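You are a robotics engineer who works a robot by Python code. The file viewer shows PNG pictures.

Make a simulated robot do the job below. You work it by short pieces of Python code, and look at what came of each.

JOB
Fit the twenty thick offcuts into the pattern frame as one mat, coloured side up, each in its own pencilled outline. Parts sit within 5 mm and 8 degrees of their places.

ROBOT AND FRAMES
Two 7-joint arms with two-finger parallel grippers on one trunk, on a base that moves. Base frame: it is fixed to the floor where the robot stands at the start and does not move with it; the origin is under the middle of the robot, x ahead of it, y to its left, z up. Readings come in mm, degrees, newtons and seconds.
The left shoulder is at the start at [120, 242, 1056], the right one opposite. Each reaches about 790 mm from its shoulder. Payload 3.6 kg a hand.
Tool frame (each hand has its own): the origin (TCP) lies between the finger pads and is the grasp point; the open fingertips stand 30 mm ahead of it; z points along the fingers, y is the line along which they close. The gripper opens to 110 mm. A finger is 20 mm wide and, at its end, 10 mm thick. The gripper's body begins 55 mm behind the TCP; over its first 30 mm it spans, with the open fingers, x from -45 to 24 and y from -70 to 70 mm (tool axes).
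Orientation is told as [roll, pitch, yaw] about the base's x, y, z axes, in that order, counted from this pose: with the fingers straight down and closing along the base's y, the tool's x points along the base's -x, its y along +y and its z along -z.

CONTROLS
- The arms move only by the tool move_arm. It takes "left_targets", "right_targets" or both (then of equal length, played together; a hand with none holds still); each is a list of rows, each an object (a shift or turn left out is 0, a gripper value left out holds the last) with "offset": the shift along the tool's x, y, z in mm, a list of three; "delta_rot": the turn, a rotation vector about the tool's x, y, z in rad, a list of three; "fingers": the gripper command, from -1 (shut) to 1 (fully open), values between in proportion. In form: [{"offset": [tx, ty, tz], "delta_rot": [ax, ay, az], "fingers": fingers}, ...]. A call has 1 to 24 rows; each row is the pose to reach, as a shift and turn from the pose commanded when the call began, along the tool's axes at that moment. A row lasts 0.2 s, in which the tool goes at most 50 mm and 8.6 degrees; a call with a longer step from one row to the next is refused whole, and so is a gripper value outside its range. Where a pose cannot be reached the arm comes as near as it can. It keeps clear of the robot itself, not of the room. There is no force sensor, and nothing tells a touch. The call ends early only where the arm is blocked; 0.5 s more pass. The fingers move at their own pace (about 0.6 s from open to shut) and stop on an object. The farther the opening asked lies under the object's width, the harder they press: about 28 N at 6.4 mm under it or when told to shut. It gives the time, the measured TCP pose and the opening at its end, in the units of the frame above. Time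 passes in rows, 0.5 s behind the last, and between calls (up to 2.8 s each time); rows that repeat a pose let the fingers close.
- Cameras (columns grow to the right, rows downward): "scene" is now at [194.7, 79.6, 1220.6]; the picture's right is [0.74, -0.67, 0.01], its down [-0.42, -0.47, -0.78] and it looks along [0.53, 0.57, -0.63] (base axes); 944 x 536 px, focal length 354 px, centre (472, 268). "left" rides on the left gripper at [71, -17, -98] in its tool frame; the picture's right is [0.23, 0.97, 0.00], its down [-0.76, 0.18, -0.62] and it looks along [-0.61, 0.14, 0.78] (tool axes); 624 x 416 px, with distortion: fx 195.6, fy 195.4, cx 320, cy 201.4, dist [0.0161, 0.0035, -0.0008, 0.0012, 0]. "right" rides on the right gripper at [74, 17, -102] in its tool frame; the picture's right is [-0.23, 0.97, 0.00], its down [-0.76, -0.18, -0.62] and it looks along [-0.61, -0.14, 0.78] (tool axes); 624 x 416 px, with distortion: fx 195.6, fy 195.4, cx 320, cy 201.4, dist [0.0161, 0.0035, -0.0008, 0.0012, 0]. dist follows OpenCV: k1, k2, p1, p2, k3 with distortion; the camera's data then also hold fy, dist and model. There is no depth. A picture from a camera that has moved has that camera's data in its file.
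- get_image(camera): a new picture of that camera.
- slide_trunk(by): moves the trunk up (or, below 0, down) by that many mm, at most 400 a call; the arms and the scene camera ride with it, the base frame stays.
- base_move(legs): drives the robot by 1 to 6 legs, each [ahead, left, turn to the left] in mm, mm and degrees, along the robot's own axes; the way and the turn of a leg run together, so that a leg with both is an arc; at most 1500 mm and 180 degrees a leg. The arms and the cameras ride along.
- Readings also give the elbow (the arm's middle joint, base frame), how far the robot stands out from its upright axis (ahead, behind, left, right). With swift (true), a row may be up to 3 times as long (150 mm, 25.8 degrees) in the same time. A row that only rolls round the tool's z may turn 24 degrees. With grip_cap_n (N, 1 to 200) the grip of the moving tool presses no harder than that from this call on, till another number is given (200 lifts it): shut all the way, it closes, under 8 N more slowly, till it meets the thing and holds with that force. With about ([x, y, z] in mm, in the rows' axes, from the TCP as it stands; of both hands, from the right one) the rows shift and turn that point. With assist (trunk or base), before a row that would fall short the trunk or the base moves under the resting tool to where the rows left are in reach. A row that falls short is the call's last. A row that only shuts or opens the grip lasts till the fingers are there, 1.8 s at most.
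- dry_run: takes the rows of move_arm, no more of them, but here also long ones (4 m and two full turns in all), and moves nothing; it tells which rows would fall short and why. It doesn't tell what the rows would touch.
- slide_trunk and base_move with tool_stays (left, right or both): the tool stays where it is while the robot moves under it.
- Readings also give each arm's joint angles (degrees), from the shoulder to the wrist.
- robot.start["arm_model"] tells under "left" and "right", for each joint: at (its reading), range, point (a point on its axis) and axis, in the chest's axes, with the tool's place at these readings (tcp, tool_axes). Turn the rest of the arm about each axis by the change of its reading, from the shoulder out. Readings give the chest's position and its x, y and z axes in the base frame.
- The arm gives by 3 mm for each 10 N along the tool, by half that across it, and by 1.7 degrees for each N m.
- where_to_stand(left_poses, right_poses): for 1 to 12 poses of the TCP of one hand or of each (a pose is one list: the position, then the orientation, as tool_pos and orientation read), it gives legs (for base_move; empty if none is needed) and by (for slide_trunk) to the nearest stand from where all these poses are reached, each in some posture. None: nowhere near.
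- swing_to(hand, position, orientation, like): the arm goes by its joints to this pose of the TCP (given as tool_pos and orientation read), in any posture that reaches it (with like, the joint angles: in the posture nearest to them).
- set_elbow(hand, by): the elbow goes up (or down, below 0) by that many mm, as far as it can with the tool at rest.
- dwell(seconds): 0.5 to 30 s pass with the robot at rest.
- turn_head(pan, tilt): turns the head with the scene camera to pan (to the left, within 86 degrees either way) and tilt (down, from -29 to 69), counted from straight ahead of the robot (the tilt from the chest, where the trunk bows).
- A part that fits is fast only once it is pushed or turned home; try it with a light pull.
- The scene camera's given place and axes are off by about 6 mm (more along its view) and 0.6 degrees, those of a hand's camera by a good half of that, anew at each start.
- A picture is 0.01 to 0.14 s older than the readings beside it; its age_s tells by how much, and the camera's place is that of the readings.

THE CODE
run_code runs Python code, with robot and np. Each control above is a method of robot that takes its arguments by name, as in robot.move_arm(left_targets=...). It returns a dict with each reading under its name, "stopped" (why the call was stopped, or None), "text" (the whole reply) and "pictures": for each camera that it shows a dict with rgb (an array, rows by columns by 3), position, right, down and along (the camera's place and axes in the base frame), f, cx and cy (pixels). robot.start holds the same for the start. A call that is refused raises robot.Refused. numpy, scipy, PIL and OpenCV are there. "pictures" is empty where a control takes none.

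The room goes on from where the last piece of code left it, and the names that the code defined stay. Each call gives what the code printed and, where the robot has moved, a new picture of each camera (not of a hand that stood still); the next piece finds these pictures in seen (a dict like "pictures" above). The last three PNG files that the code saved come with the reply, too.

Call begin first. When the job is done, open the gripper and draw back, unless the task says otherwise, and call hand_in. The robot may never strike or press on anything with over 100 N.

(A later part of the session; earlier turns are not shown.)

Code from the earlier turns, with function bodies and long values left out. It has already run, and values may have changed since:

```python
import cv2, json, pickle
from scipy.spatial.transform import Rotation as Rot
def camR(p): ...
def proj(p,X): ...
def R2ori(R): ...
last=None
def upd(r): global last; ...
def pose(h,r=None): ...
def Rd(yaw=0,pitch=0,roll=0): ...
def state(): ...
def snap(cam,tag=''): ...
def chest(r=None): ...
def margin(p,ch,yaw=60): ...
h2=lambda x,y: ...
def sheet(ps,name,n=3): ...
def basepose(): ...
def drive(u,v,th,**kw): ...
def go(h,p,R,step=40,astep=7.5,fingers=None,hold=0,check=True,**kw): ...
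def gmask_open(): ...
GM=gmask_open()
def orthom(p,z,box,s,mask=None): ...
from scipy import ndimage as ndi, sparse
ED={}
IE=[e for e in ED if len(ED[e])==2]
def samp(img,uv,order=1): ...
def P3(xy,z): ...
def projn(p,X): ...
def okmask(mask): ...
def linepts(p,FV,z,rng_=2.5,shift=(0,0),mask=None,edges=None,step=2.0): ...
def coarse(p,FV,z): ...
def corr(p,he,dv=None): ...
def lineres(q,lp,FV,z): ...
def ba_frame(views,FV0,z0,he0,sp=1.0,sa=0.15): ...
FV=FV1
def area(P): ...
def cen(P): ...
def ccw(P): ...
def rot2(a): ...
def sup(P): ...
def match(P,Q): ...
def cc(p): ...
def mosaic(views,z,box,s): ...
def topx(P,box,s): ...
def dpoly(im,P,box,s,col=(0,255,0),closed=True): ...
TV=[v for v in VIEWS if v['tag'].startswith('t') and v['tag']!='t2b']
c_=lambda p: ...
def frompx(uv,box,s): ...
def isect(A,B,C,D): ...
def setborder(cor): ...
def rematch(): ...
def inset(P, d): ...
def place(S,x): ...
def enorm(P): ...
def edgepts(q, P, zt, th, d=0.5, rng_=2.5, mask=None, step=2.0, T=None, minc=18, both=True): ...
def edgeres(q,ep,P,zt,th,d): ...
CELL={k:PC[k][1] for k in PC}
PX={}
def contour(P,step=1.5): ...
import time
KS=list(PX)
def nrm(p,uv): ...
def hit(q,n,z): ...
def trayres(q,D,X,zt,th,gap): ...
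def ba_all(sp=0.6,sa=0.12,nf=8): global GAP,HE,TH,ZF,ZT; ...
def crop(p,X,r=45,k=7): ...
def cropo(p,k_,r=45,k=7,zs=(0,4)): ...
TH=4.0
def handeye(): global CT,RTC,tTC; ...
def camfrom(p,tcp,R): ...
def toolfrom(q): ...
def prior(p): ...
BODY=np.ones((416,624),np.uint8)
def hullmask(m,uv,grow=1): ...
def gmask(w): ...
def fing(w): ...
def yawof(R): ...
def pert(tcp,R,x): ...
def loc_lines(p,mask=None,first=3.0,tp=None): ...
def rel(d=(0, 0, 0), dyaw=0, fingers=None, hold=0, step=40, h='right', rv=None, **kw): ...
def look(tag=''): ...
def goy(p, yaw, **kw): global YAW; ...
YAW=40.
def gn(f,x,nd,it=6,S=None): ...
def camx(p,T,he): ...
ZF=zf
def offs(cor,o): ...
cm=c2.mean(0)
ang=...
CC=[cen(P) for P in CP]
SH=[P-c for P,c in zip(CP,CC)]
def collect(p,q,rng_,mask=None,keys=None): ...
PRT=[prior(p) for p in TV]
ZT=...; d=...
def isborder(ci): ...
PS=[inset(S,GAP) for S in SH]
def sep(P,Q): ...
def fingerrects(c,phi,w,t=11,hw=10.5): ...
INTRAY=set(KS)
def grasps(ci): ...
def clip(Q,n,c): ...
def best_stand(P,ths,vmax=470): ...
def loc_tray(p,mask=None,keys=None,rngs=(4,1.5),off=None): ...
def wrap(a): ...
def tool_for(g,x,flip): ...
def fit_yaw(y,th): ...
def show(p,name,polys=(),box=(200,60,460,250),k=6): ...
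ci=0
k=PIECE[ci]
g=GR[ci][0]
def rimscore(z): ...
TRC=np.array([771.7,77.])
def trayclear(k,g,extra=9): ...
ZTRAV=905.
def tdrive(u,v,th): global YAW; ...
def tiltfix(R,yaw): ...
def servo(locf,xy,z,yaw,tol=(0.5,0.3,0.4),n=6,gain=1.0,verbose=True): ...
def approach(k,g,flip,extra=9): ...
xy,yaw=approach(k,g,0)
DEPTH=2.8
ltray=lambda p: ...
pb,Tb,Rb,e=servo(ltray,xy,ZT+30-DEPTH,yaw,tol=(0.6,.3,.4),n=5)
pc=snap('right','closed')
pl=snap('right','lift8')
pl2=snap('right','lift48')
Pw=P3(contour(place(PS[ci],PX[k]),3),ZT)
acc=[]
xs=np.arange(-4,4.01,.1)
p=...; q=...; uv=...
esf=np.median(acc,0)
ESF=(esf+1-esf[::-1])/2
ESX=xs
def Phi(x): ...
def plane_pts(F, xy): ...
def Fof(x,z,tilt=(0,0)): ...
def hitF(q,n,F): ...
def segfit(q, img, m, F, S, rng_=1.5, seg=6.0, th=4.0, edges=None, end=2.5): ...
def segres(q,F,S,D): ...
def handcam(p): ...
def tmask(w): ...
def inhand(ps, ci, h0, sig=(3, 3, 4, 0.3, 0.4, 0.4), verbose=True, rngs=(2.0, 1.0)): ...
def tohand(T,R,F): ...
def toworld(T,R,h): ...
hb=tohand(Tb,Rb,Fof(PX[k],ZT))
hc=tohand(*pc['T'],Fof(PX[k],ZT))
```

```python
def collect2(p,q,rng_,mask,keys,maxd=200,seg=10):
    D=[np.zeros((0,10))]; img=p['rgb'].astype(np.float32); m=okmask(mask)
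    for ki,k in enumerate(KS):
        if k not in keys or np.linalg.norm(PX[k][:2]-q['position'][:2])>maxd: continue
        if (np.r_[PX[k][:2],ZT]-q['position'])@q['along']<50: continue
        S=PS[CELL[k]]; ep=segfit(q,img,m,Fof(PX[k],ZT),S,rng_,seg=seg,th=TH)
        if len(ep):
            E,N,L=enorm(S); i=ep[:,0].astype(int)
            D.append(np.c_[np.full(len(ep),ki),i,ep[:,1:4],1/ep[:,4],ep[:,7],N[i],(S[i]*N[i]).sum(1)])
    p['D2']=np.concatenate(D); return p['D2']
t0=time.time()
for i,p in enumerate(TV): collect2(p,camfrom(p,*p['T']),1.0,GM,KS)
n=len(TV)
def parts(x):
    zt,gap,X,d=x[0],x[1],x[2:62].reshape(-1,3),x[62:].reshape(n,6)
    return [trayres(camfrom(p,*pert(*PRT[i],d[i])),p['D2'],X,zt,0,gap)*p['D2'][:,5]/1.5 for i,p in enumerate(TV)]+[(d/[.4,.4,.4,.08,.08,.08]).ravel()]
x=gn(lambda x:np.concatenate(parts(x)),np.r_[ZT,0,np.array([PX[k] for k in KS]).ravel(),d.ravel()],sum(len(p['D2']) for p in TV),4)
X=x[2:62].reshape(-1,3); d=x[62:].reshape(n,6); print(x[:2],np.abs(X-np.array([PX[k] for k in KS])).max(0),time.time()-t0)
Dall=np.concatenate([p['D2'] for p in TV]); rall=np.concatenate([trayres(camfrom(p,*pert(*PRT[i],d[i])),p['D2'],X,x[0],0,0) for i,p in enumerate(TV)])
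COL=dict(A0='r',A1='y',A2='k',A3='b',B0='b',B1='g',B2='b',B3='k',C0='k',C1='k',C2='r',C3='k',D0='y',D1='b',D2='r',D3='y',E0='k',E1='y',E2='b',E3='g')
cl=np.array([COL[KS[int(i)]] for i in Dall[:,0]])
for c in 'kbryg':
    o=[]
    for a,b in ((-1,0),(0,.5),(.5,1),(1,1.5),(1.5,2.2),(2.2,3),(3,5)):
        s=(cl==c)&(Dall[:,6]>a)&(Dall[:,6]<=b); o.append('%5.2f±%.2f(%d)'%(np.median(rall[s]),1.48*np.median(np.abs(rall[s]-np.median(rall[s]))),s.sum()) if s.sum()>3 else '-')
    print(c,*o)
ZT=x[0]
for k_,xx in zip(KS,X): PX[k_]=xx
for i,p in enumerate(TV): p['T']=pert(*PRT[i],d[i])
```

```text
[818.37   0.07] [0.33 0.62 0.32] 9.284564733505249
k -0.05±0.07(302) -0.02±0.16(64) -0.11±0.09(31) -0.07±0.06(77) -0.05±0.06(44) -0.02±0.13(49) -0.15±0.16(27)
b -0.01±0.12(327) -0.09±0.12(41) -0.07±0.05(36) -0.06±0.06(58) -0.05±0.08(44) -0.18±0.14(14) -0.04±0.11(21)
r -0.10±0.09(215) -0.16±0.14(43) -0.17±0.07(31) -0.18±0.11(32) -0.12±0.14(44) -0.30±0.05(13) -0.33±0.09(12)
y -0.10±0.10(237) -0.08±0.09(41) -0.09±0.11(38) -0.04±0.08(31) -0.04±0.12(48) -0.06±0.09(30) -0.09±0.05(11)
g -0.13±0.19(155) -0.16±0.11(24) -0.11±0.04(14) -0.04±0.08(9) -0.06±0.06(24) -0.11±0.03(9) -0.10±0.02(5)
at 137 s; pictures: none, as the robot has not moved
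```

```python
GAP=0.6; PS=[inset(S,GAP) for S in SH]
def loc_tray(p,mask=None,keys=None,rngs=(3,1.0),tp=None):
    tcp,R=prior(p); x=np.zeros(6); mask=tmask(p['w']) if mask is None else mask
    X=np.array([PX[k] for k in KS])
    for rg in rngs:
        D=collect2(p,camfrom(p,*pert(tcp,R,x)),rg,mask,INTRAY if keys is None else keys,seg=8)
        f=lambda x:np.r_[trayres(camfrom(p,*pert(tcp,R,x)),D,X,ZT,0,0)*D[:,5]/1.5,x/[1,1,.4,.06,.06,.2]]
        x=gn(f,x,len(D),5)
    p['T']=pert(tcp,R,x)
    return p['T'],x,len(D),np.median(np.abs(f(x)[:-6]))*.15
ltray=lambda p:loc_tray(p)[0]
print(loc_tray(pb)[1:]); hb=tohand(*pb['T'],Fof(PX[k],ZT)); print(hb); inhand([pb],ci,hb,sig=(3,3,4,.15,.15,.15))
print(loc_tray(pc,keys=INTRAY-{k})[1:]); hc=tohand(*pc['T'],Fof(PX[k],ZT)); print(hc)
for a in (pc,pl,pl2): inhand([a],ci,hc,sig=(3,3,4,.15,.15,.15))
H=inhand([pl,pl2],ci,hc,sig=(3,3,4,.15,.15,.15))
INTRAY.discard(k)
def heldmask(p,ci,h,grow=2):
    m=tmask(p['w']); m=cv2.erode(m,np.ones((3,3),np.uint8))
    if h is not None:
        F=Fof(h[:3],h[3],h[4:6]); X=plane_pts(F,PS[ci]); hullmask(m,proj(handcam(p),np.r_[X,X-[0,0,TH]]),grow)
    return m
def tool_at(h,x,ztop):
    # level tool pose that puts the held piece at x with its top at ztop
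    yaw=x[2]-h[2]; return x[:2]-rot2(yaw)@h[:2], ztop-h[3], yaw
def to_frame(xy,yaw):
    p_,_=pose('right')
    if p_[2]<ZTRAV-5: rel((0,0,ZTRAV-p_[2]))
    st=best_stand(xy,(20,30,40)); tdrive(*st[:3]); yaw=fit_yaw(yaw,basepose()[2])
    goy(np.r_[xy,ZTRAV],yaw); return yaw
xt=np.r_[CC[7]+[-8,0],0]
xy,z,yaw=tool_at(H,xt,ZF+8.6); yaw=to_frame(xy,yaw); goy(np.r_[xy,z+8],yaw,hold=1); state()
p=snap('right','hov'); print(loc_lines(p,heldmask(p,ci,H))[1:]); inhand([p],ci,H,sig=(3,3,4,.15,.15,.15))
```

```text
(array([ 0.46,  0.28, -0.14, -0.  ,  0.01,  0.05]), 70, np.float64(0.05141848280007042))
[  6.34   3.64  -0.21 -27.54  -0.04  -0.09]
inhand [  6.25   3.58  -0.22 -27.41  -0.14  -0.06] n 29 [(0, 9, -0.02, 0.09), (1, 5, 0.19, 0.08), (2, 7, -0.04, 0.09), (3, 8, 0.09, 0.1)]
(array([-0.45,  0.34, -0.85,  0.02,  0.01, -0.01]), 48, np.float64(0.03099905285274543))
[  6.38   3.41  -0.14 -26.01  -0.35   0.11]
inhand [  6.12   3.84  -0.37 -25.99  -0.4    0.12] n 20 [(0, 9, -0.0, 0.09), (1, 3, 0.02, 0.09), (2, 7, -0.02, 0.09), (3, 1, 0.43, 0.09)]
inhand [  6.09   3.86  -0.41 -25.99  -0.41   0.12] n 20 [(0, 9, 0.01, 0.09), (1, 3, 0.03, 0.09), (2, 7, -0.01, 0.09), (3, 1, 0.37, 0.09)]
inhand [  6.11   3.92  -0.51 -25.98  -0.37   0.1 ] n 20 [(0, 9, 0.0, 0.09), (1, 3, 0.02, 0.1), (2, 7, 0.01, 0.21), (3, 1, 0.21, 0.08)]
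inhand [  6.08   3.91  -0.48 -25.96  -0.42   0.12] n 40 [(0, 18, 0.0, 0.09), (1, 6, 0.03, 0.09), (2, 14, -0.01, 0.14), (3, 2, 0.26, 0.09)]
left [ 171.28  812.24 1021.1 ] [-0.1  0.  39.3] 109.8 [42.2, 132.4, -13.0, 131.3, 158.7, -93.9, 50.3] elbow [ -93.63  706.66 1248.2 ]
right [688.03 562.37 861.9 ] [0.1 0.  0.5] 55.5 [129.9, 23.7, -124.1, 91.2, 135.0, -78.9, 117.8] elbow [ 690.53  288.52 1154.9 ]
base [163.33 303.4 ] 39.5 chest [ 240.92  366.93 1058.4 ] trunk [-175.0, 589.0] t 148.7
(array([ 0.86, -0.35, -0.38,  0.04,  0.06,  0.03]), 368, np.float64(0.07073411407518058))
inhand [  6.01   4.02  -0.42 -25.94  -0.47   0.11] n 20 [(0, 9, 0.01, 0.09), (1, 3, -0.02, 0.19), (2, 7, -0.01, 0.09), (3, 1, 0.38, 0.23)]
at 149 s; pictures: scene, right, left
```

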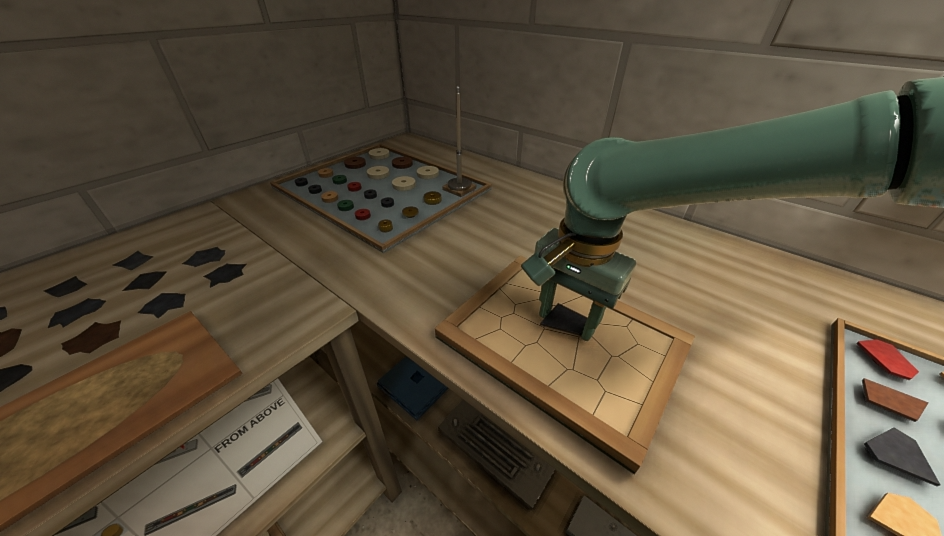

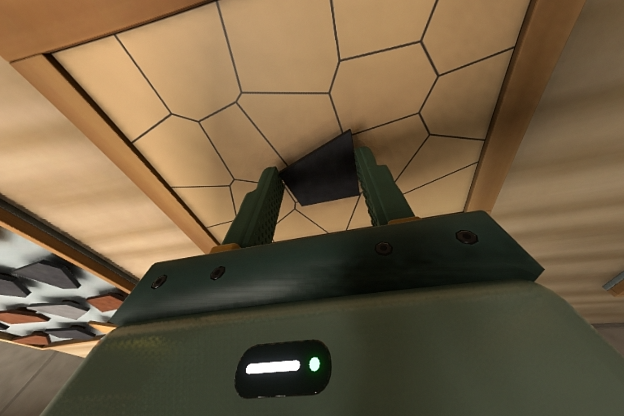

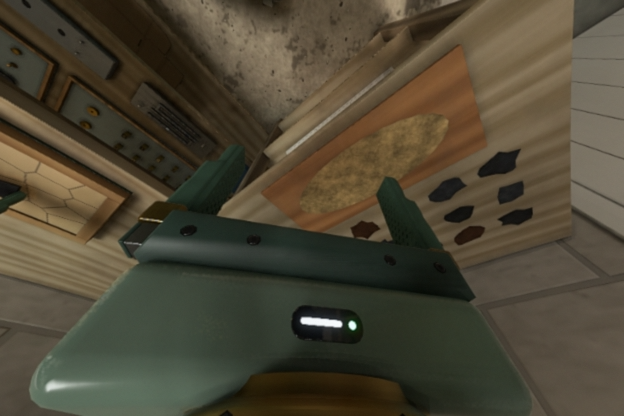

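```python
def lframe(p): return loc_lines(p,heldmask(p,ci,H),first=2.5)[0]
servo(lframe,xy,z+2,yaw,tol=(1,1,.5),n=1)
p1_,T,R,e=servo(lframe,xy,z,yaw,tol=(0.25,.4,.25),n=12)
F=toworld(T,R,H); pred=np.r_[F[0][:2],np.degrees(np.arctan2(F[1][1,0],F[1][0,0]))]; print('pred',pred,F[0][2]-ZF)
r=upd(robot.move_arm(right_targets=[dict(fingers=fing(g['w']+8))])); 
def placedmask(m,q,polys,grow=2):
    for P in polys: hullmask(m,proj(q,np.r_[P3(P,ZF),P3(P,ZF+TH)]),grow)
    return m
def fitpiece(ps,ci,x0,z0,sig=(3,3,4,.02,.02,.02),rngs=(2.5,1.0)):
    h0=np.r_[x0,z0,0,0]; h=h0.copy(); S=PS[ci]; FF=lambda h:Fof(h[:3],h[3],h[4:6]); qs=[camfrom(p,*p['T']) for p in ps]
    for rg in rngs:
        Ds=[segfit(q,p['rgb'].astype(np.float32),okmask(tmask(p['w'])),FF(h),S,rg) for p,q in zip(ps,qs)]
        f=lambda x:np.concatenate([segres(q,FF(x),S,D)/D[:,4]/1.5 for q,D in zip(qs,Ds)]+[(x-h0)/sig])
        h=gn(f,h,sum(map(len,Ds)),6)
    return h,sum(map(len,Ds)),np.median(np.abs(f(h)[:-6]))*.15
def look2(polys):
    p=snap('right','after'); q=camfrom(p,*prior(p)); loc_lines(p,placedmask(gmask(p['w']),q,polys,4)); return p
pa=look2([place(PS[ci],pred)]); print('hand moved',pa['T'][0]-T); print(fitpiece([pa],ci,pred,ZF+TH))
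rel((0,0,15),fingers=fing(80)); pa2=look2([place(PS[ci],pred)]); print(fitpiece([pa2],ci,pred,ZF+TH))
goy(np.r_[xy,z+20],yaw+90); pa3=look2([place(PS[ci],pred)]); print(fitpiece([pa3],ci,pred,ZF+TH))
goy(np.r_[xy,z+20],yaw+180); pa4=look2([place(PS[ci],pred)]); print(fitpiece([pa4],ci,pred,ZF+TH))
print(fitpiece([pa,pa2,pa3,pa4],ci,pred,ZF+TH,sig=(3,3,4,3,3,3)))
sheet([show(a,None,[(proj(camfrom(a,*a['T']),P3(contour(place(PS[ci],pred),3),ZF+TH)),(0,255,0))],box=(240,95,400,215),k=6) for a in (p1_,pa,pa3,pa4)],'a.png',2)
```

```text
servo [ 1.47  0.43 -5.2 ] [-0.2  -0.1  -0.03]
  servo [0.18 0.27 0.39] [-0.22 -0.1   0.02]
  servo [ 0.19  0.27 -1.61] [-0.22 -0.1   0.02]
  servo [-0.42 -0.16 -1.23] [0.19 0.22 0.05]
  servo [-0.26  0.55 -0.16] [ 0.12 -0.48  0.03]
  servo [-0.11  0.06  0.54] [0.2  0.11 0.02]
  servo [ 0.21 -0.69 -0.19] [0.2  0.18 0.  ]
  servo [-0.2   0.7   0.64] [-0.14 -0.18 -0.52]
  servo [-0.49 -0.04 -1.25] [-0.34  0.05  0.34]
  servo [ 0.13 -0.02  0.65] [ 0.07  0.31 -0.14]
  servo [ 0.12 -0.6   0.  ] [ 0.08 -0.41 -0.15]
  servo [0.52 0.86 0.35] [-0.25 -0.03  0.32]
  servo [-0.16 -0.05 -0.18] [ 0.19  0.27 -0.14]
  servo [-0.36 -0.51 -0.47] [ 0.2   0.28 -0.15]
  servo [0.6  0.16 0.02] [-0.18 -0.09  0.31]
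pred [696.45 565.97  -0.31] 8.580048408571884
hand moved [0.37 0.23 0.46]
(array([697.06, 565.85,  -0.45, 824.07,  -0.  ,   0.  ]), 29, np.float64(0.06586578864047897))
(array([697.05, 565.9 ,  -0.34, 824.07,  -0.  ,   0.  ]), 29, np.float64(0.06730950619181801))
(array([696.89, 566.17,  -0.34, 824.07,   0.  ,   0.  ]), 28, np.float64(0.06652096023532529))
(array([696.52, 566.24,  -0.36, 824.07,   0.  ,  -0.  ]), 28, np.float64(0.03454998963829085))
(array([696.81, 566.06,  -0.38, 824.54,  -0.09,   0.22]), 114, np.float64(0.08361427965720876))
at 163 s; pictures: scene, right, a.png
```

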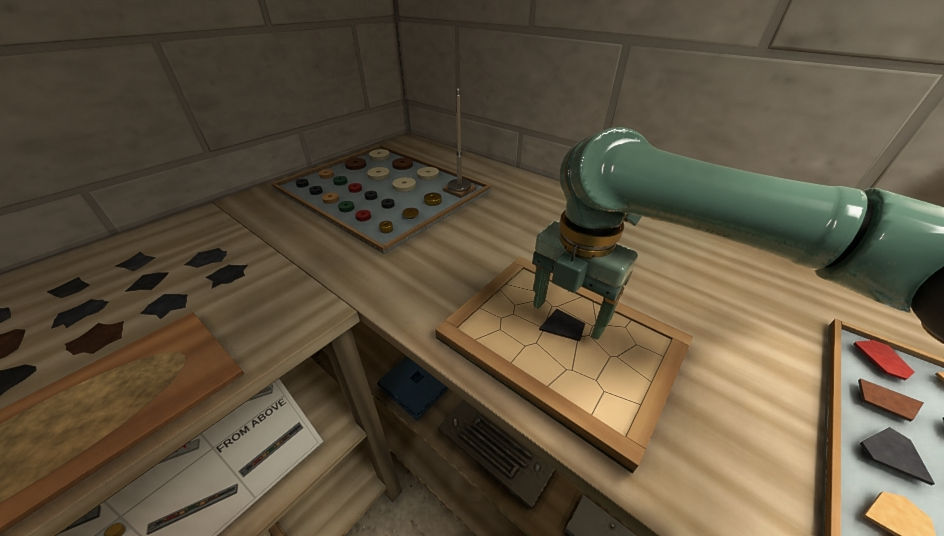

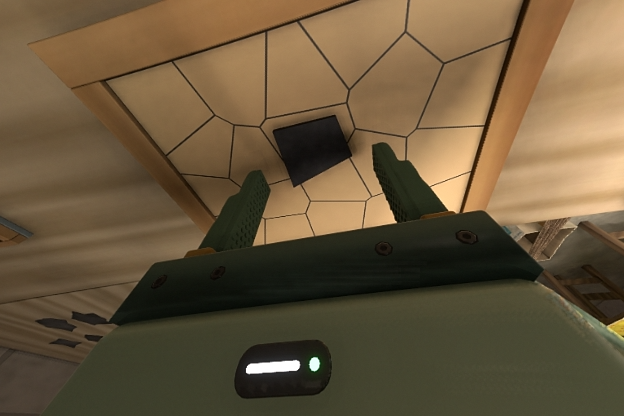

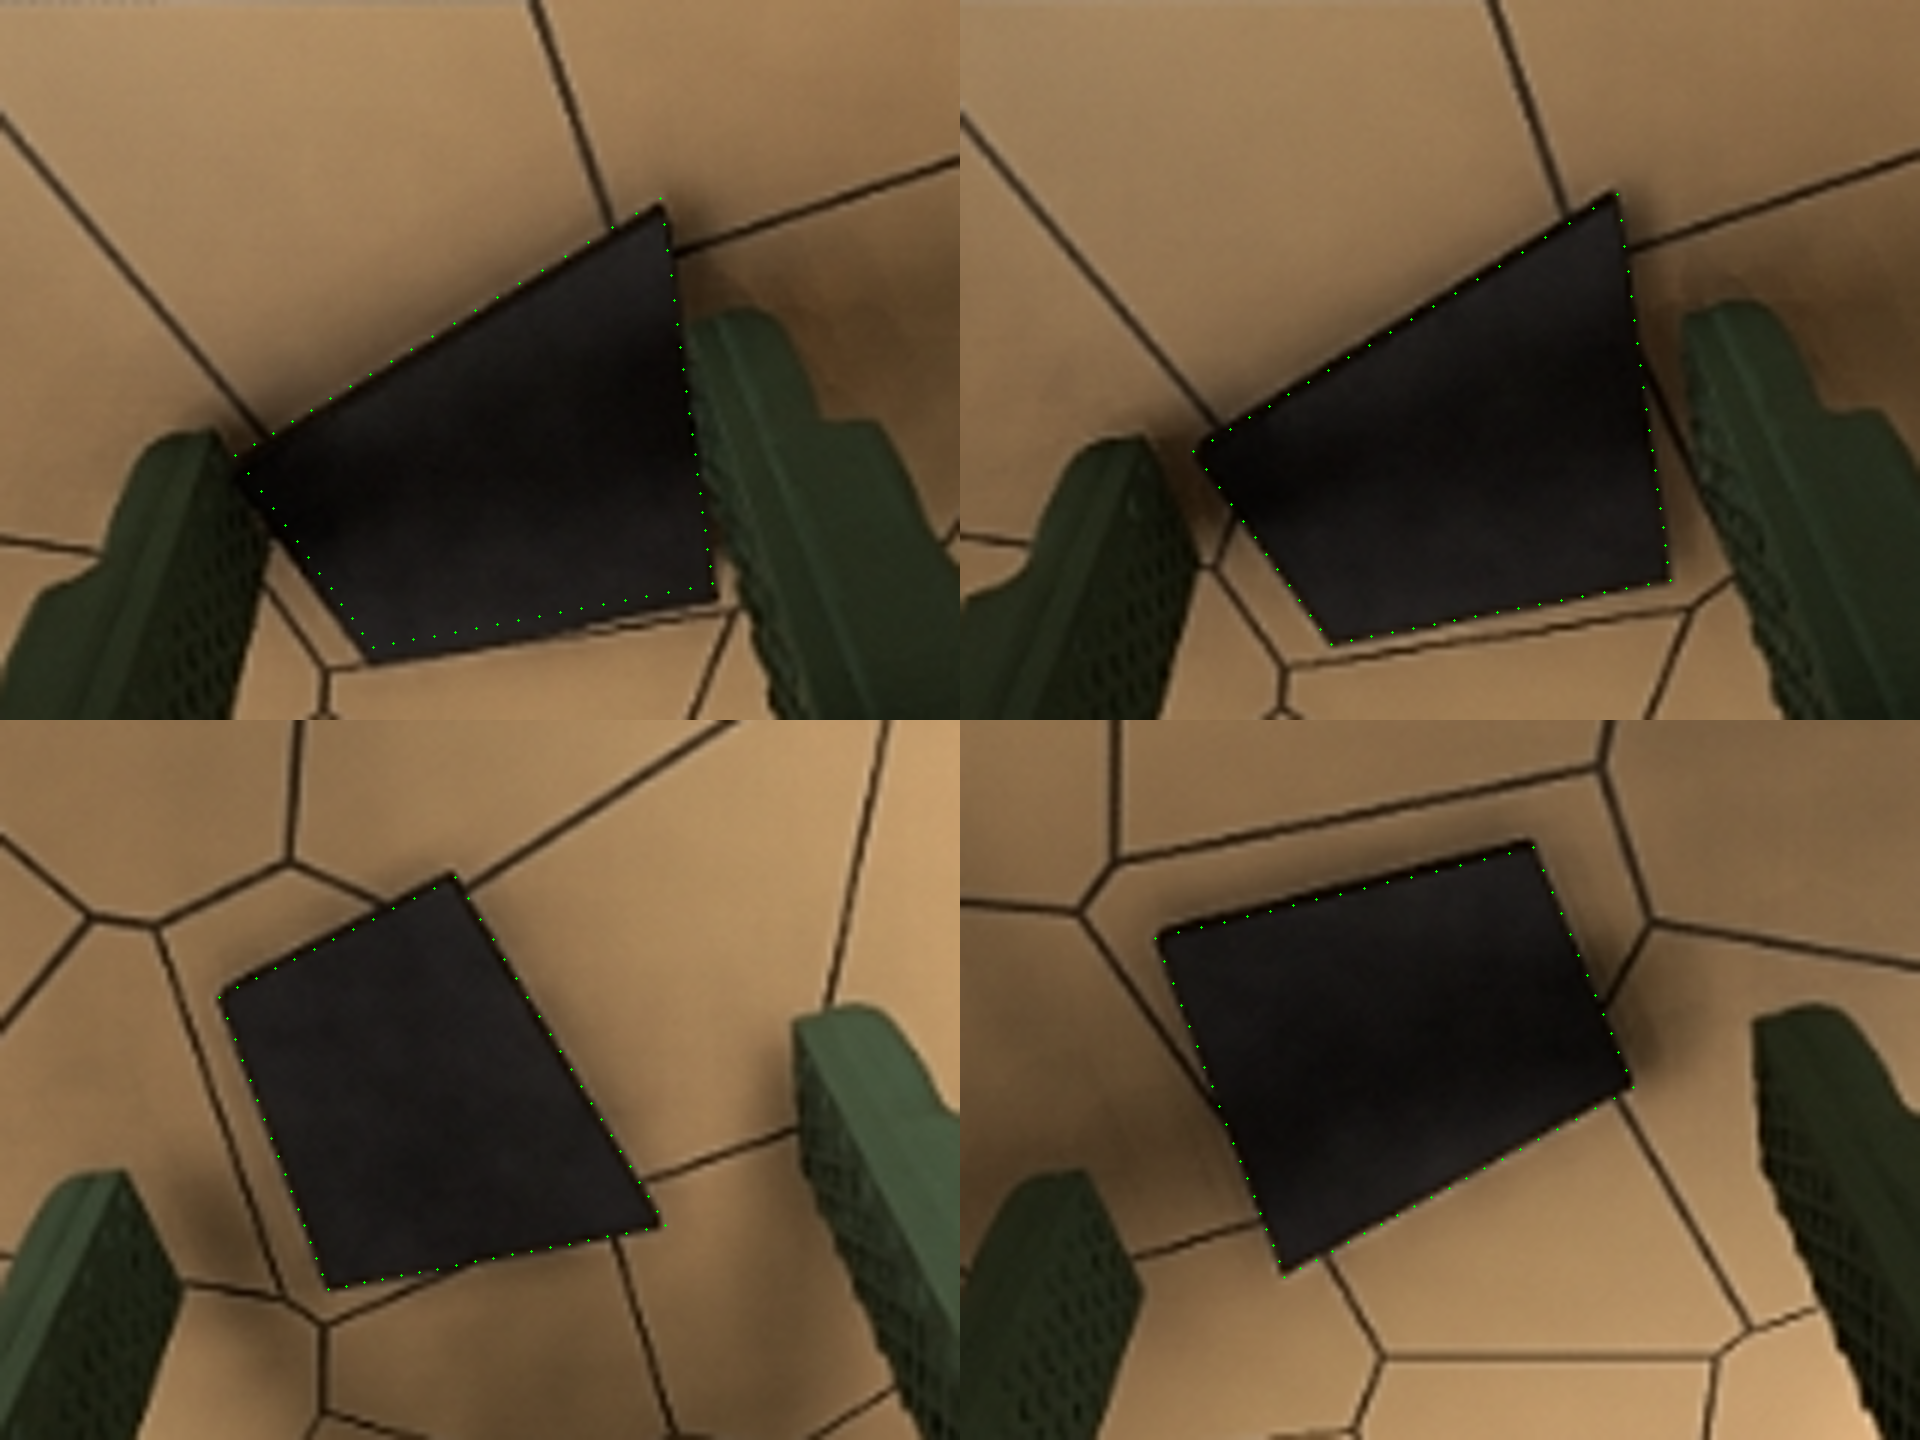

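```python
x0piece=np.array([696.81,566.06,-0.38]); ZP=ZF+4.4
goy(np.r_[xy,z+10],yaw)
def meas():
    p=look2([place(PS[ci],x0piece)]); T,R=p['T']; return np.r_[T,Rot.from_matrix(R@Rd(yaw).T).as_rotvec(degrees=True)]
m0=meas()
for j in range(3): upd(robot.dwell(seconds=0.7)); m=meas(); print('dwell',m-m0); m0=m
for d_ in ([.3,0,0],[.3,0,0],[.3,0,0],[-.3,0,0],[-.3,0,0],[-.3,0,0],[0,.3,0],[0,.3,0],[0,.3,0],[0,-.3,0],[0,-.3,0],[0,-.3,0],[0,0,-.3],[0,0,-.3],[0,0,-.3]):
    rel(d_); m1=meas(); upd(robot.dwell(seconds=1.0)); m2=meas(); rel((0,0,0)); m3=meas(); print(d_,m1-m0,'|',(m2-m1)[:3],'|',(m3-m2)[:3],last['right_joint angles'][:4]); m0=m3
```

```text
dwell [ 0.18 -0.06  0.28  0.07 -0.02  0.14]
dwell [ 0.02 -0.02 -0.03 -0.    0.    0.01]
dwell [-0.02  0.01  0.   -0.   -0.    0.  ]
[0.3, 0, 0] [ 0.34  0.32  0.4   0.01  0.   -0.01] | [-0.06  0.07  0.03] | [ 0.01 -0.01  0.01] [128.4, 24.4, -121.7, 90.9]
[0.3, 0, 0] [ 0.01 -0.01 -0.    0.    0.   -0.  ] | [-0. -0.  0.] | [ 0.01  0.   -0.01] [128.4, 24.4, -121.7, 90.9]
[0.3, 0, 0] [ 0.96 -0.46  0.38  0.02  0.02 -0.  ] | [-0.02  0.04  0.05] | [-0.    0.01 -0.01] [128.4, 24.5, -121.7, 90.9]
[-0.3, 0, 0] [-0.01  0.   -0.01 -0.    0.   -0.  ] | [ 0.01 -0.01  0.01] | [ 0.01 -0.   -0.  ] [128.4, 24.5, -121.7, 90.9]
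[-0.3, 0, 0] [-0.01 -0.    0.    0.   -0.    0.  ] | [-0.  0. -0.] | [-0. -0. -0.] [128.4, 24.5, -121.7, 90.9]
[-0.3, 0, 0] [-1.04  0.56 -0.53 -0.04  0.    0.01] | [-0.   -0.   -0.05] | [-0.   -0.01  0.  ] [128.4, 24.4, -121.7, 90.9]
[0, 0.3, 0] [ 0.01 -0.    0.01  0.    0.   -0.  ] | [-0.    0.01 -0.01] | [-0.01  0.01  0.01] [128.4, 24.4, -121.7, 90.9]
[0, 0.3, 0] [ 0.42  0.39 -0.57  0.    0.01 -0.01] | [-0.11 -0.   -0.02] | [ 0.01 -0.01  0.  ] [128.3, 24.3, -121.7, 90.8]
[0, 0.3, 0] [-0.24  1.17  0.55  0.02 -0.01 -0.01] | [-0.1  -0.03 -0.11] | [ 0.01 -0.    0.  ] [128.2, 24.1, -121.6, 90.6]
[0, -0.3, 0] [ 0. -0.  0. -0. -0. -0.] | [-0. -0. -0.] | [ 0.    0.01 -0.  ] [128.2, 24.1, -121.6, 90.6]
[0, -0.3, 0] [-0.01 -0.    0.    0.    0.   -0.  ] | [ 0.01 -0.    0.  ] | [-0.01 -0.01 -0.01] [128.2, 24.1, -121.6, 90.6]
[0, -0.3, 0] [ 0.09 -1.02  0.37  0.    0.01  0.01] | [ 0.09 -0.01  0.06] | [-0.01  0.   -0.  ] [128.3, 24.3, -121.6, 90.8]
[0, 0, -0.3] [0.   0.01 0.01 0.01 0.   0.  ] | [-0.47 -0.27 -0.62] | [0.03 0.   0.02] [128.3, 24.3, -121.7, 90.9]
[0, 0, -0.3] [ 0.98 -0.38 -0.52  0.01  0.01  0.  ] | [ 0.   -0.03 -0.06] | [-0.    0.02  0.  ] [128.2, 24.4, -121.7, 90.8]
[0, 0, -0.3] [-0.02  0.   -0.   -0.   -0.    0.  ] | [ 0.01 -0.01  0.01] | [ 0.01 -0.01 -0.01] [128.2, 24.4, -121.7, 90.8]
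at 195 s; pictures: scene, right
```

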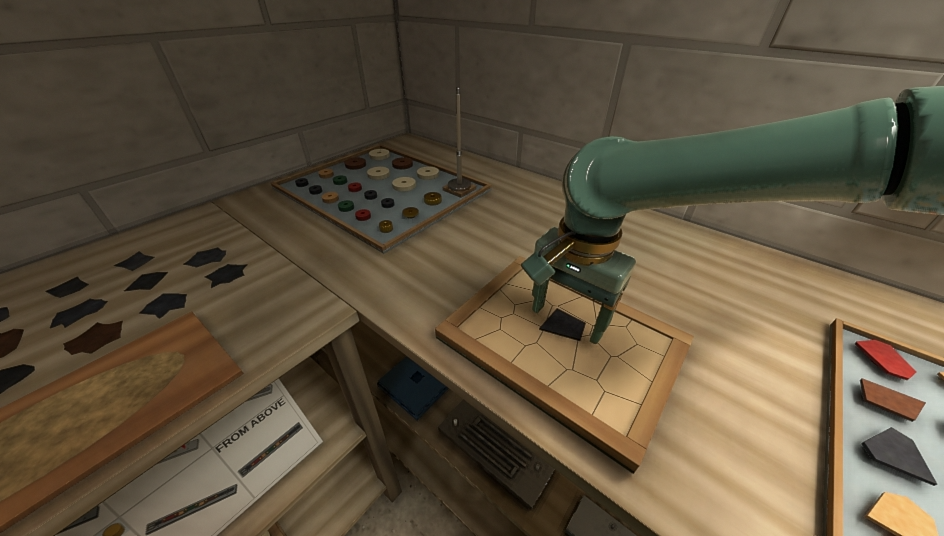

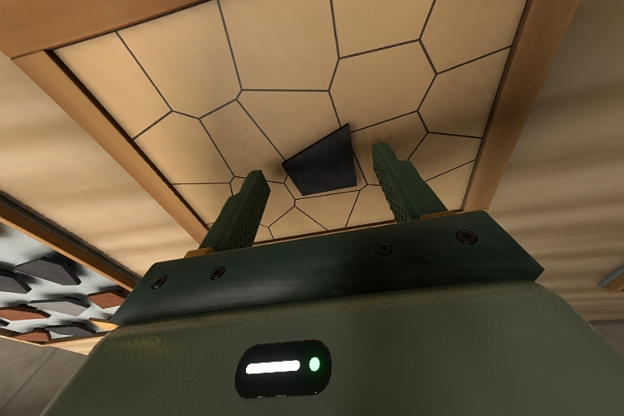

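```python
from scipy.optimize import minimize
PLACED={}
def poly(ci,x): return place(PS[ci],np.asarray(x))
def nominal(ci): return np.r_[CC[ci],0.]
CON=[]
for (a,b),cs in ED.items():
    A,B=FV[a],FV[b]; e=(B-A)/np.linalg.norm(B-A); nn=np.array([e[1],-e[0]]); nn=nn*np.sign(nn@(A-CC[cs[0]]))
    for P_ in (A,B): CON.append((cs[0],cs[1] if len(cs)>1 else -1,P_,nn))
def conmat():
    A=np.zeros((len(CON),60)); b=np.zeros(len(CON))
    for r,(i,j,P_,nn) in enumerate(CON):
        b[r]=GAP*(2 if j>=0 else 1)
        for c,s in ((i,-1),(j,1)):
            if c<0: continue
            rr=P_-CC[c]; A[r,3*c:3*c+3]=s*np.array([nn[0],nn[1],np.radians(1)*(-rr[1]*nn[0]+rr[0]*nn[1])])
    return A,b
CA,CB=conmat()
def targets():
    x0=np.zeros(60); free=[c for c in range(20) if c not in PLACED]
    for c,x in PLACED.items(): x0[3*c:3*c+3]=x-nominal(c)
    idx=np.array([3*c+j for c in free for j in range(3)]); A=CA[:,idx]; b=CB+CA@x0; use=np.abs(A).sum(1)>0; A=A[use]; b=b[use]
    def f(y):
        e=np.exp(-np.clip(A@y+b-1,-8,8)/0.25); return e.sum()+0.3*y@y, -A.T@e/0.25+0.6*y
    y=minimize(f,np.zeros(len(idx)),jac=True,method='L-BFGS-B').x
    return {c:nominal(c)+y[3*n:3*n+3] for n,c in enumerate(free)},(A@y+b).min()
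def clearance(ci,x):
    P=poly(ci,x); z=np.abs((P-cm)@rot2(ang)); o={'rim':min(90.05-z[:,0].max(),125.1-z[:,1].max())}
    for c,xx in PLACED.items():
        if c!=ci: o[c]=sep(P,poly(c,xx))
    return {a:round(float(b),2) for a,b in o.items() if b<4}
tg,mc=targets(); print(mc,{c:(tg[c]-nominal(c)).round(2).tolist() for c in (0,1,4,7,19)})
EXTRA=[]
def locF(p,held=None,first=2.5):
    q=camfrom(p,*prior(p)); m=heldmask(p,*held) if held else gmask(p['w'])
    m=placedmask(m,q,[poly(c,x) for c,x in PLACED.items()]+EXTRA,3)
    T,x,n,sd=loc_lines(p,m,first); p['info']=(x,n,sd); return T
def settle(s=0.9): upd(robot.dwell(seconds=s))
def servo2(locf,xy,z,yaw,ok,n=25,gain=0.6,verbose=False,confirm=True):
    hist=[]
    for i in range(n+1):
        settle(); p=snap('right','sv'); T,R=locf(p); e=np.r_[xy-T[:2],z-T[2]]; rv=tiltfix(R,yaw); hist.append(np.r_[e,rv])
        if verbose: print('  servo',e,rv)
        if ok(e,rv,T,R,i):
            if not confirm: return p,T,R,True,i
            settle(0.6); p=snap('right','sv'); T,R=locf(p); e=np.r_[xy-T[:2],z-T[2]]; rv=tiltfix(R,yaw)
            if ok(e,rv,T,R,i): return p,T,R,True,i
        if i==n: break
        if np.linalg.norm(e)>12 or np.linalg.norm(rv)>4: raise RuntimeError('servo error too large %s %s'%(e,rv))
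        gg=np.where(np.abs(e)>1.3,0.9,gain); rr=np.where(np.abs(rv)>[.3,.3,.15],rv*0.7,0)
        rel(e*gg,rv=rr)
    print(np.array(hist)); return p,T,R,False,n
def close_and_lift(ci,x,ztop,locf):
    upd(robot.move_arm(right_targets=[dict(fingers=-1)],grip_cap_n=10)); settle(0.8)
    pc=snap('right','closed'); T,R=locf(pc); hc=tohand(T,R,Fof(x,ztop))
    rel((0,0,10)); pl=snap('right','lift10'); rel((0,0,25)); pl2=snap('right','lift35')
    print('width',last['right_gripper_width'],'closed',hc)
    H=inhand([pl,pl2],ci,hc,sig=(3,3,4,.15,.15,.15)); return H,(pc,pl,pl2)
EXTRA=[poly(0,x0piece)]
xy,yaw=tool_for(g,x0piece,0); yaw=fit_yaw(yaw,basepose()[2])
goy(np.r_[xy,ZP+30+4],yaw,fingers=fing(g['w']+9),hold=2)
p,T,R,ok,n=servo2(locF,xy,ZP+30-3.2,yaw,lambda e,rv,T,R,i:np.hypot(*e[:2])<0.9 and abs(e[2])<0.4 and abs(rv[2])<.5,verbose=True,confirm=False); print(ok,n)
H,ps=close_and_lift(0,x0piece,ZP,locF); EXTRA=[]
```

```text
0.7633266064772868 {0: [-0.45, -0.37, -0.01], 1: [-0.16, -0.15, 0.0], 4: [-0.25, 0.36, -0.02], 7: [-0.07, -0.03, 0.13], 19: [0.36, 0.32, -0.0]}
  servo [ 0.34  0.   -6.31] [ 0.17 -0.01  0.15]
  servo [-0.17 -0.6  -1.08] [ 0.15 -0.02  0.15]
  servo [ 0.25 -0.36 -0.5 ] [ 0.17 -0.01  0.15]
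  servo [ 0.27 -0.37 -0.49] [ 0.17 -0.    0.15]
  servo [ 0.03 -0.11  0.65] [ 0.16 -0.02  0.15]
  servo [-0.95  0.27  0.22] [ 0.15 -0.03  0.15]
  servo [ 0.13 -0.26 -0.21] [ 0.19 -0.03 -0.35]
True 6
width 55.6 closed [  6.13   3.44  -0.76 -26.87   0.32  -0.16]
inhand [  7.09   3.7   -0.73 -26.82   0.26  -0.18] n 40 [(0, 18, 0.0, 0.09), (1, 6, 0.01, 0.09), (2, 14, -0.0, 0.09), (3, 2, 0.68, 0.16)]
at 209 s; pictures: scene, right
```

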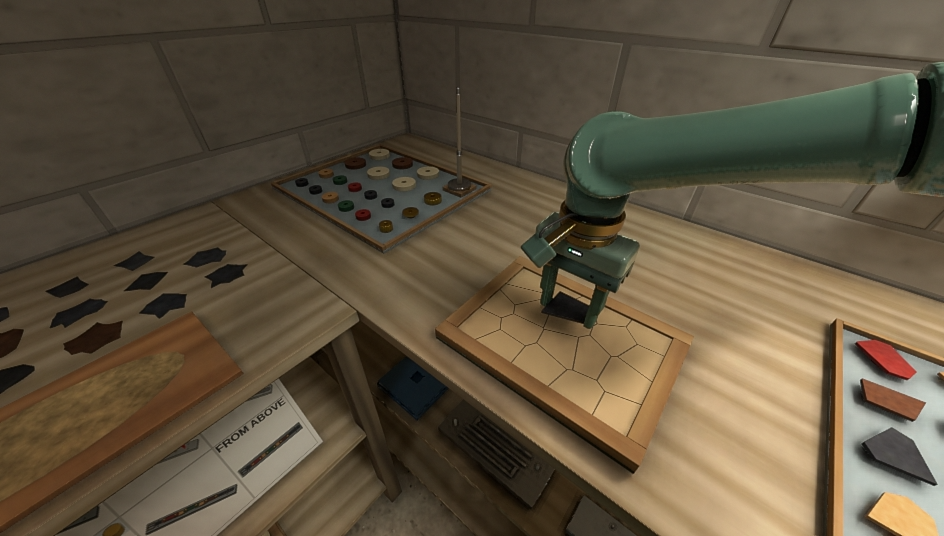

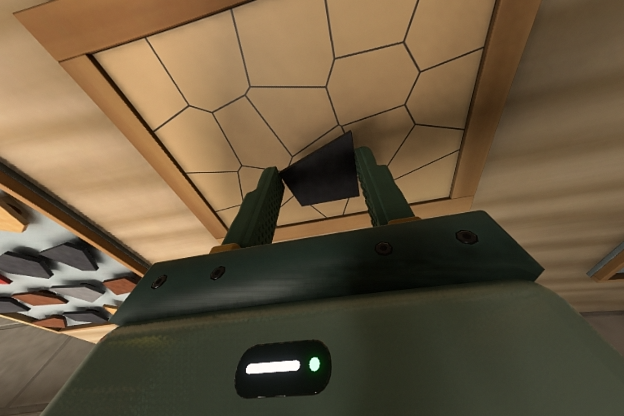

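```python
hc=tohand(*ps[0]['T'],Fof(x0piece,ZP)); print(ps[0]['T'][0]-T, R2ori(ps[0]['T'][1]), R2ori(R))
inhand([p],0,tohand(T,R,Fof(x0piece,ZP)),sig=(3,3,4,.15,.15,.15)); print(tohand(T,R,Fof(x0piece,ZP)))
for a in ps: inhand([a],0,hc,sig=(3,3,4,.15,.15,.15)); inhand([a],0,hc,sig=(3,3,4,3,3,3))
uv=lambda h:proj(handcam(p),plane_pts(Fof(h[:3],h[3],h[4:]),contour(PS[0],3)))
sheet([show(dict(rgb=(255*(a['rgb']/255.)**.6).astype(np.uint8)),None,[(uv(H),(0,255,0))],box=(240,95,400,215),k=6) for a in (p,)+ps],'a.png',2)
```

```text
[ 0.09  0.11 -0.11] [-0.32  0.16  0.38] [-0.19  0.04  0.39]
inhand [  6.15   3.54  -0.78 -26.91   0.1    0.03] n 29 [(0, 9, -0.02, 0.09), (1, 5, 0.19, 0.09), (2, 7, -0.09, 0.12), (3, 8, 0.27, 0.12)]
[  6.17   3.48  -0.77 -27.     0.19  -0.04]
inhand [  7.12   3.65  -1.04 -26.92   0.27  -0.06] n 20 [(0, 9, -0.03, 0.09), (1, 3, 0.04, 0.09), (2, 7, -0.14, 0.2), (3, 1, 0.76, 0.18)]
inhand [  6.33   4.14  -1.15 -25.57  -0.22   1.1 ] n 20 [(0, 9, -0.02, 0.09), (1, 3, 0.04, 0.09), (2, 7, -0.08, 0.19), (3, 1, 0.1, 0.16)]
inhand [  7.09   3.68  -0.6  -26.83   0.3   -0.2 ] n 20 [(0, 9, 0.03, 0.09), (1, 3, -0.01, 0.14), (2, 7, -0.01, 0.09), (3, 1, 0.81, 0.19)]
inhand [  6.41   4.23  -1.06 -25.82  -0.49   0.13] n 20 [(0, 9, -0.01, 0.09), (1, 3, 0.01, 0.13), (2, 7, -0.01, 0.09), (3, 1, 0.03, 0.17)]
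inhand [  7.13   3.68  -0.79 -26.86   0.28  -0.15] n 20 [(0, 9, -0.0, 0.09), (1, 3, 0.01, 0.09), (2, 7, -0.01, 0.09), (3, 1, 0.67, 0.14)]
inhand [  6.57   4.12  -1.02 -25.93  -0.4    0.42] n 20 [(0, 9, -0.0, 0.09), (1, 3, 0.01, 0.09), (2, 7, 0.01, 0.09), (3, 1, 0.03, 0.13)]
at 209 s; pictures: a.png
```

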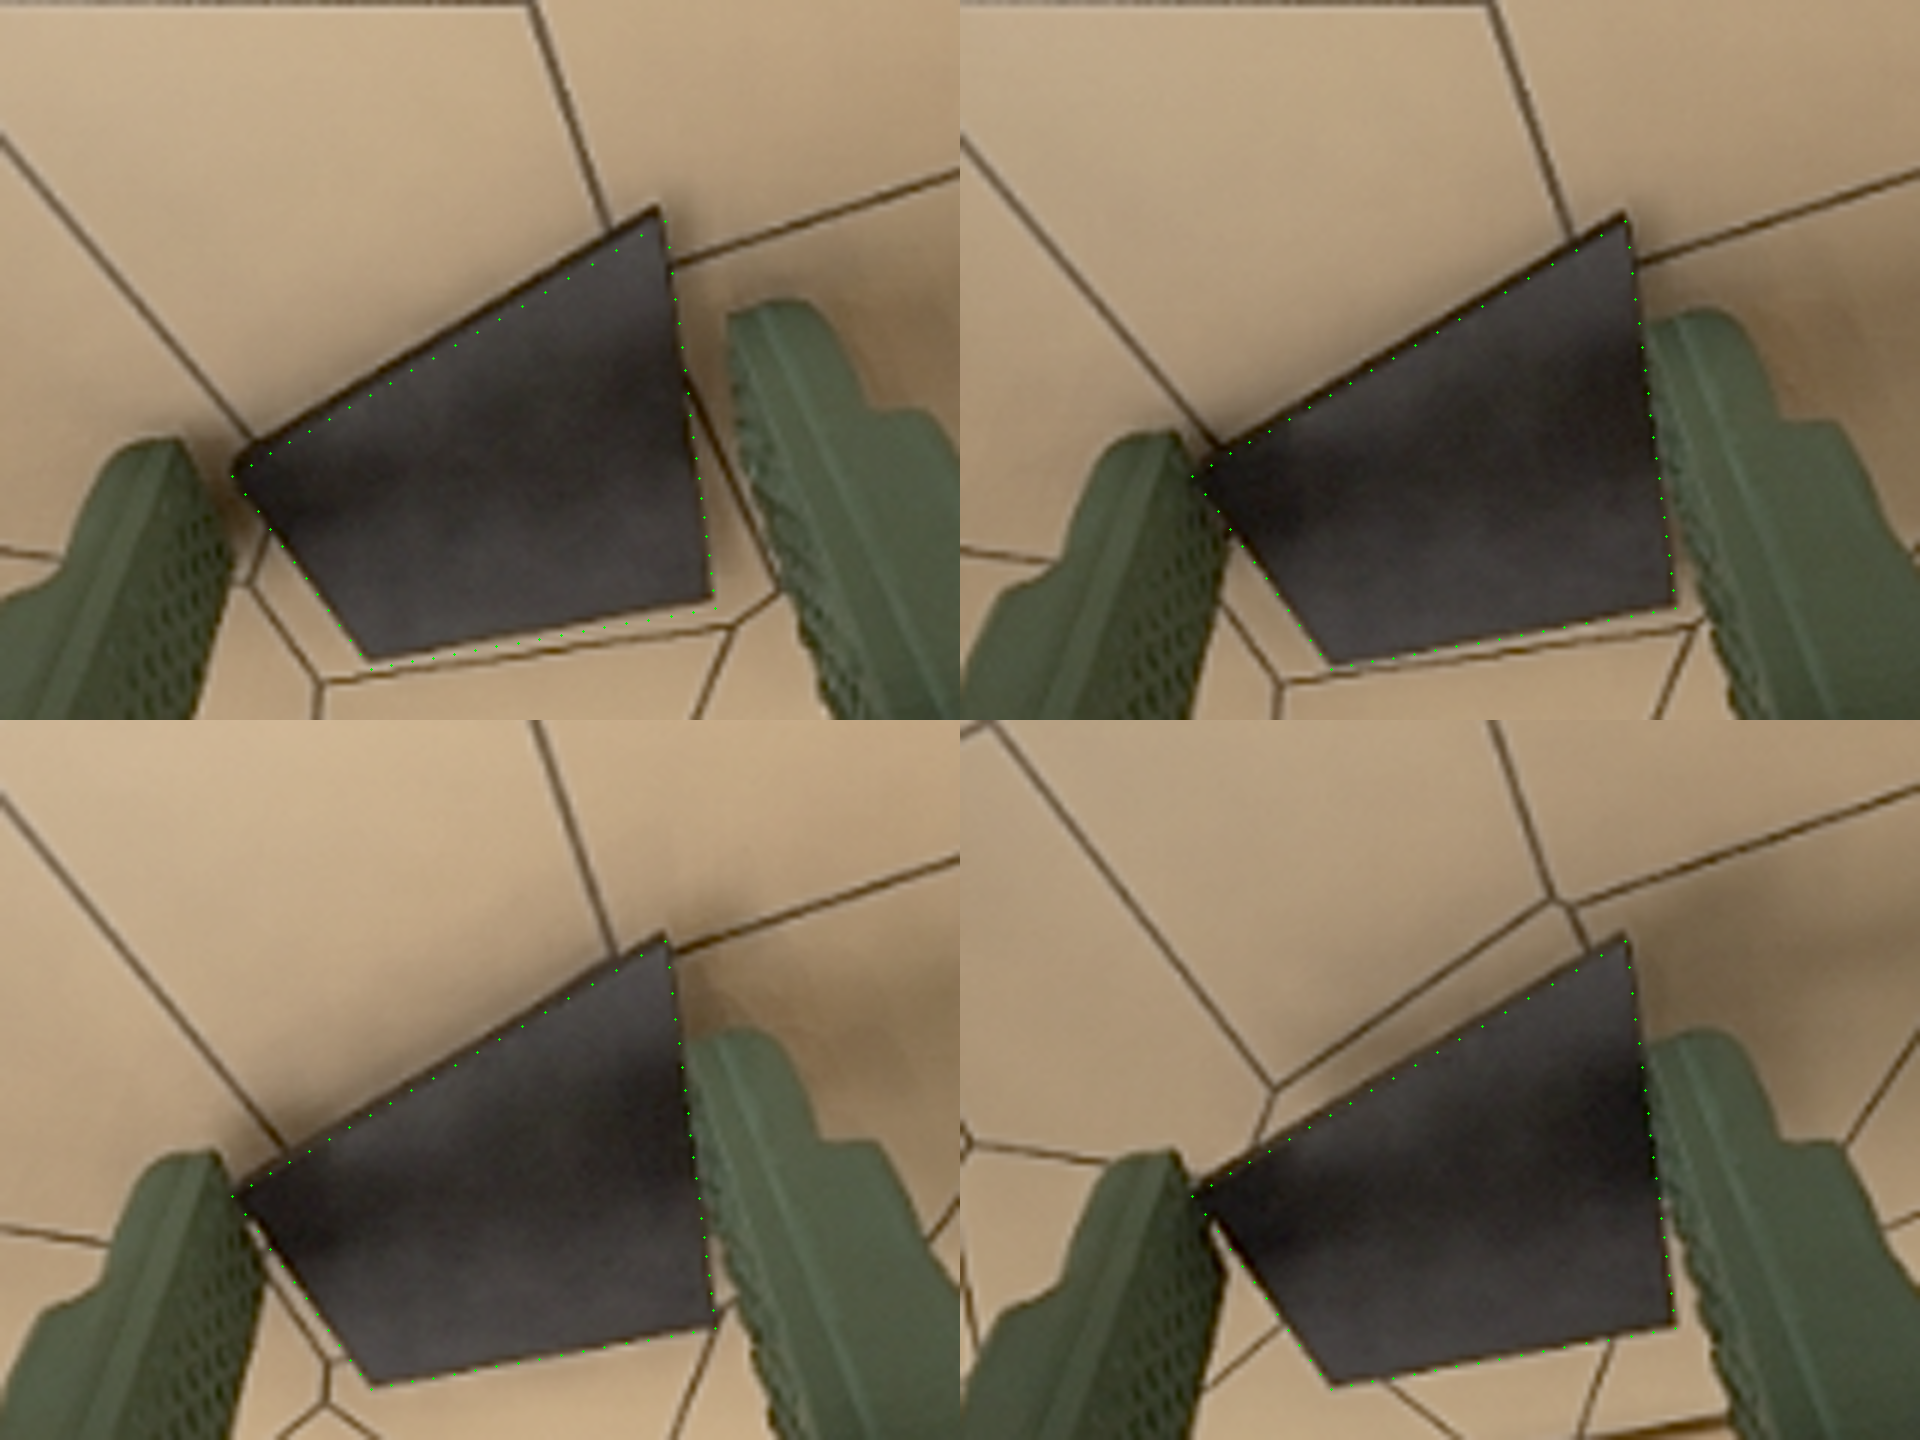

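```python
def scene_mask(q,T,R,w):
    m=np.ones(q['rgb'].shape[:2],np.uint8); W=lambda X:proj(q,T+np.array(X,float)@R.T)
    for s in (1,-1):
        for zs in (((30.3,10.3,11),(8,10.3,13)),((10,11,18),(-40,12,22)),((-35,16,30),(-60,16,30))):
            hullmask(m,W([[sx*hx,s*(w/2+y),z] for z,hx,t in zs for sx in (1,-1) for y in (0,t)]),0)
    hullmask(m,W([[x,y,z] for x in (-47,32) for y in (-75,75) for z in (-48,-130)]),1)
    hullmask(m,W([[x,y,z] for x in (55,115) for y in (-10,52) for z in (-85,-150)]),1)
    hullmask(m,W([[x,y,z] for x in (-60,60) for y in (-60,60) for z in (-120,-300)]),1)
    return m
def scorr(p,x):
    return corr(p,x)
SX=np.zeros(6)
def loc_scene(p,T,R,w,polys,rngs=(2.5,1.5)):
    global SX
    x=SX.copy()
    for rg in rngs:
        q=corr(p,x); m=scene_mask(q,T,R,w)
        for X in polys: hullmask(m,proj(q,X),2)
        lp=linepts(q,FV,ZF,rg,mask=m); x0=SX.copy()
        f=lambda x:np.r_[lineres(corr(p,x),lp,FV,ZF)/0.3,(x-x0)/[2,2,2,.3,.3,.3]]
        x=gn(f,x,len(lp),5)
    return corr(p,x),x,len(lp),np.median(np.abs(f(x)[:-6]))*.3
def prism(F,S): X=plane_pts(F,S); return np.r_[X,X-F[1][:,2]*TH]
xt=np.r_[CC[7]+[-8,0],0]; xy,z,yaw=tool_at(H,xt,ZP+TH+1); yaw=fit_yaw(yaw,basepose()[2])
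goy(np.r_[xy,z+1],yaw); settle(1.5); p=snap('right','hv'); T,R=locF(p,(0,H)); s=snap('scene','hvs')
# coarse start for the scene camera
g_=np.log(s['rgb'].astype(np.float32).mean(2)+8); dk=ndi.gaussian_filter(np.clip(ndi.median_filter(g_,7)-g_,0,.5)*scene_mask(s,T,R,p['w']),1.0)
X=P3(np.concatenate([np.linspace(FV[a],FV[b],12) for a,b in IE]),ZF); uv=proj(s,X)
best=max((samp(dk,uv+[a,b]).sum(),a,b) for a in range(-14,15) for b in range(-14,15)); print(best)
dist=np.linalg.norm(X.mean(0)-s['position'])*((X.mean(0)-s['position'])@s['along'])/np.linalg.norm(X.mean(0)-s['position'])
SX=np.r_[-best[1]*dist/s['f'],-best[2]*dist/s['f'],0,0,0,0]
for it in range(3):
    qs,SX,n,sd=loc_scene(s,T,R,p['w'],[prism(toworld(T,R,H),PS[0])],rngs=(4,2.5,1.5)); print(SX,n,sd)
HB=np.array([6.45,4.15,-1.04,-25.85,-.4,.3])
c=proj(qs,toworld(T,R,H)[0][None])[0].round().astype(int); box=(c[0]-60,c[1]-50,c[0]+60,c[1]+40)
sb=dict(rgb=(255*(s['rgb']/255.)**.6*np.where(scene_mask(qs,T,R,p['w'])>0,1,.8)[...,None]).astype(np.uint8))
show(sb,'a.png',[(proj(qs,plane_pts(toworld(T,R,H),contour(PS[0],2))),(0,255,0)),(proj(qs,plane_pts(toworld(T,R,HB),contour(PS[0],2))),(255,0,0))],box=box,k=12);
```

```text
(np.float32(61.032562), -1, 4)
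[ 0.47 -1.02  1.55  0.41  0.06 -0.47] 346 0.07824583112421503
[ 0.26  0.16  1.57  0.54  0.08 -0.51] 345 0.0729098561267893
[ 0.23  0.46  1.56  0.57  0.08 -0.52] 345 0.07249984428987966
at 211 s; pictures: scene, right, a.png
```

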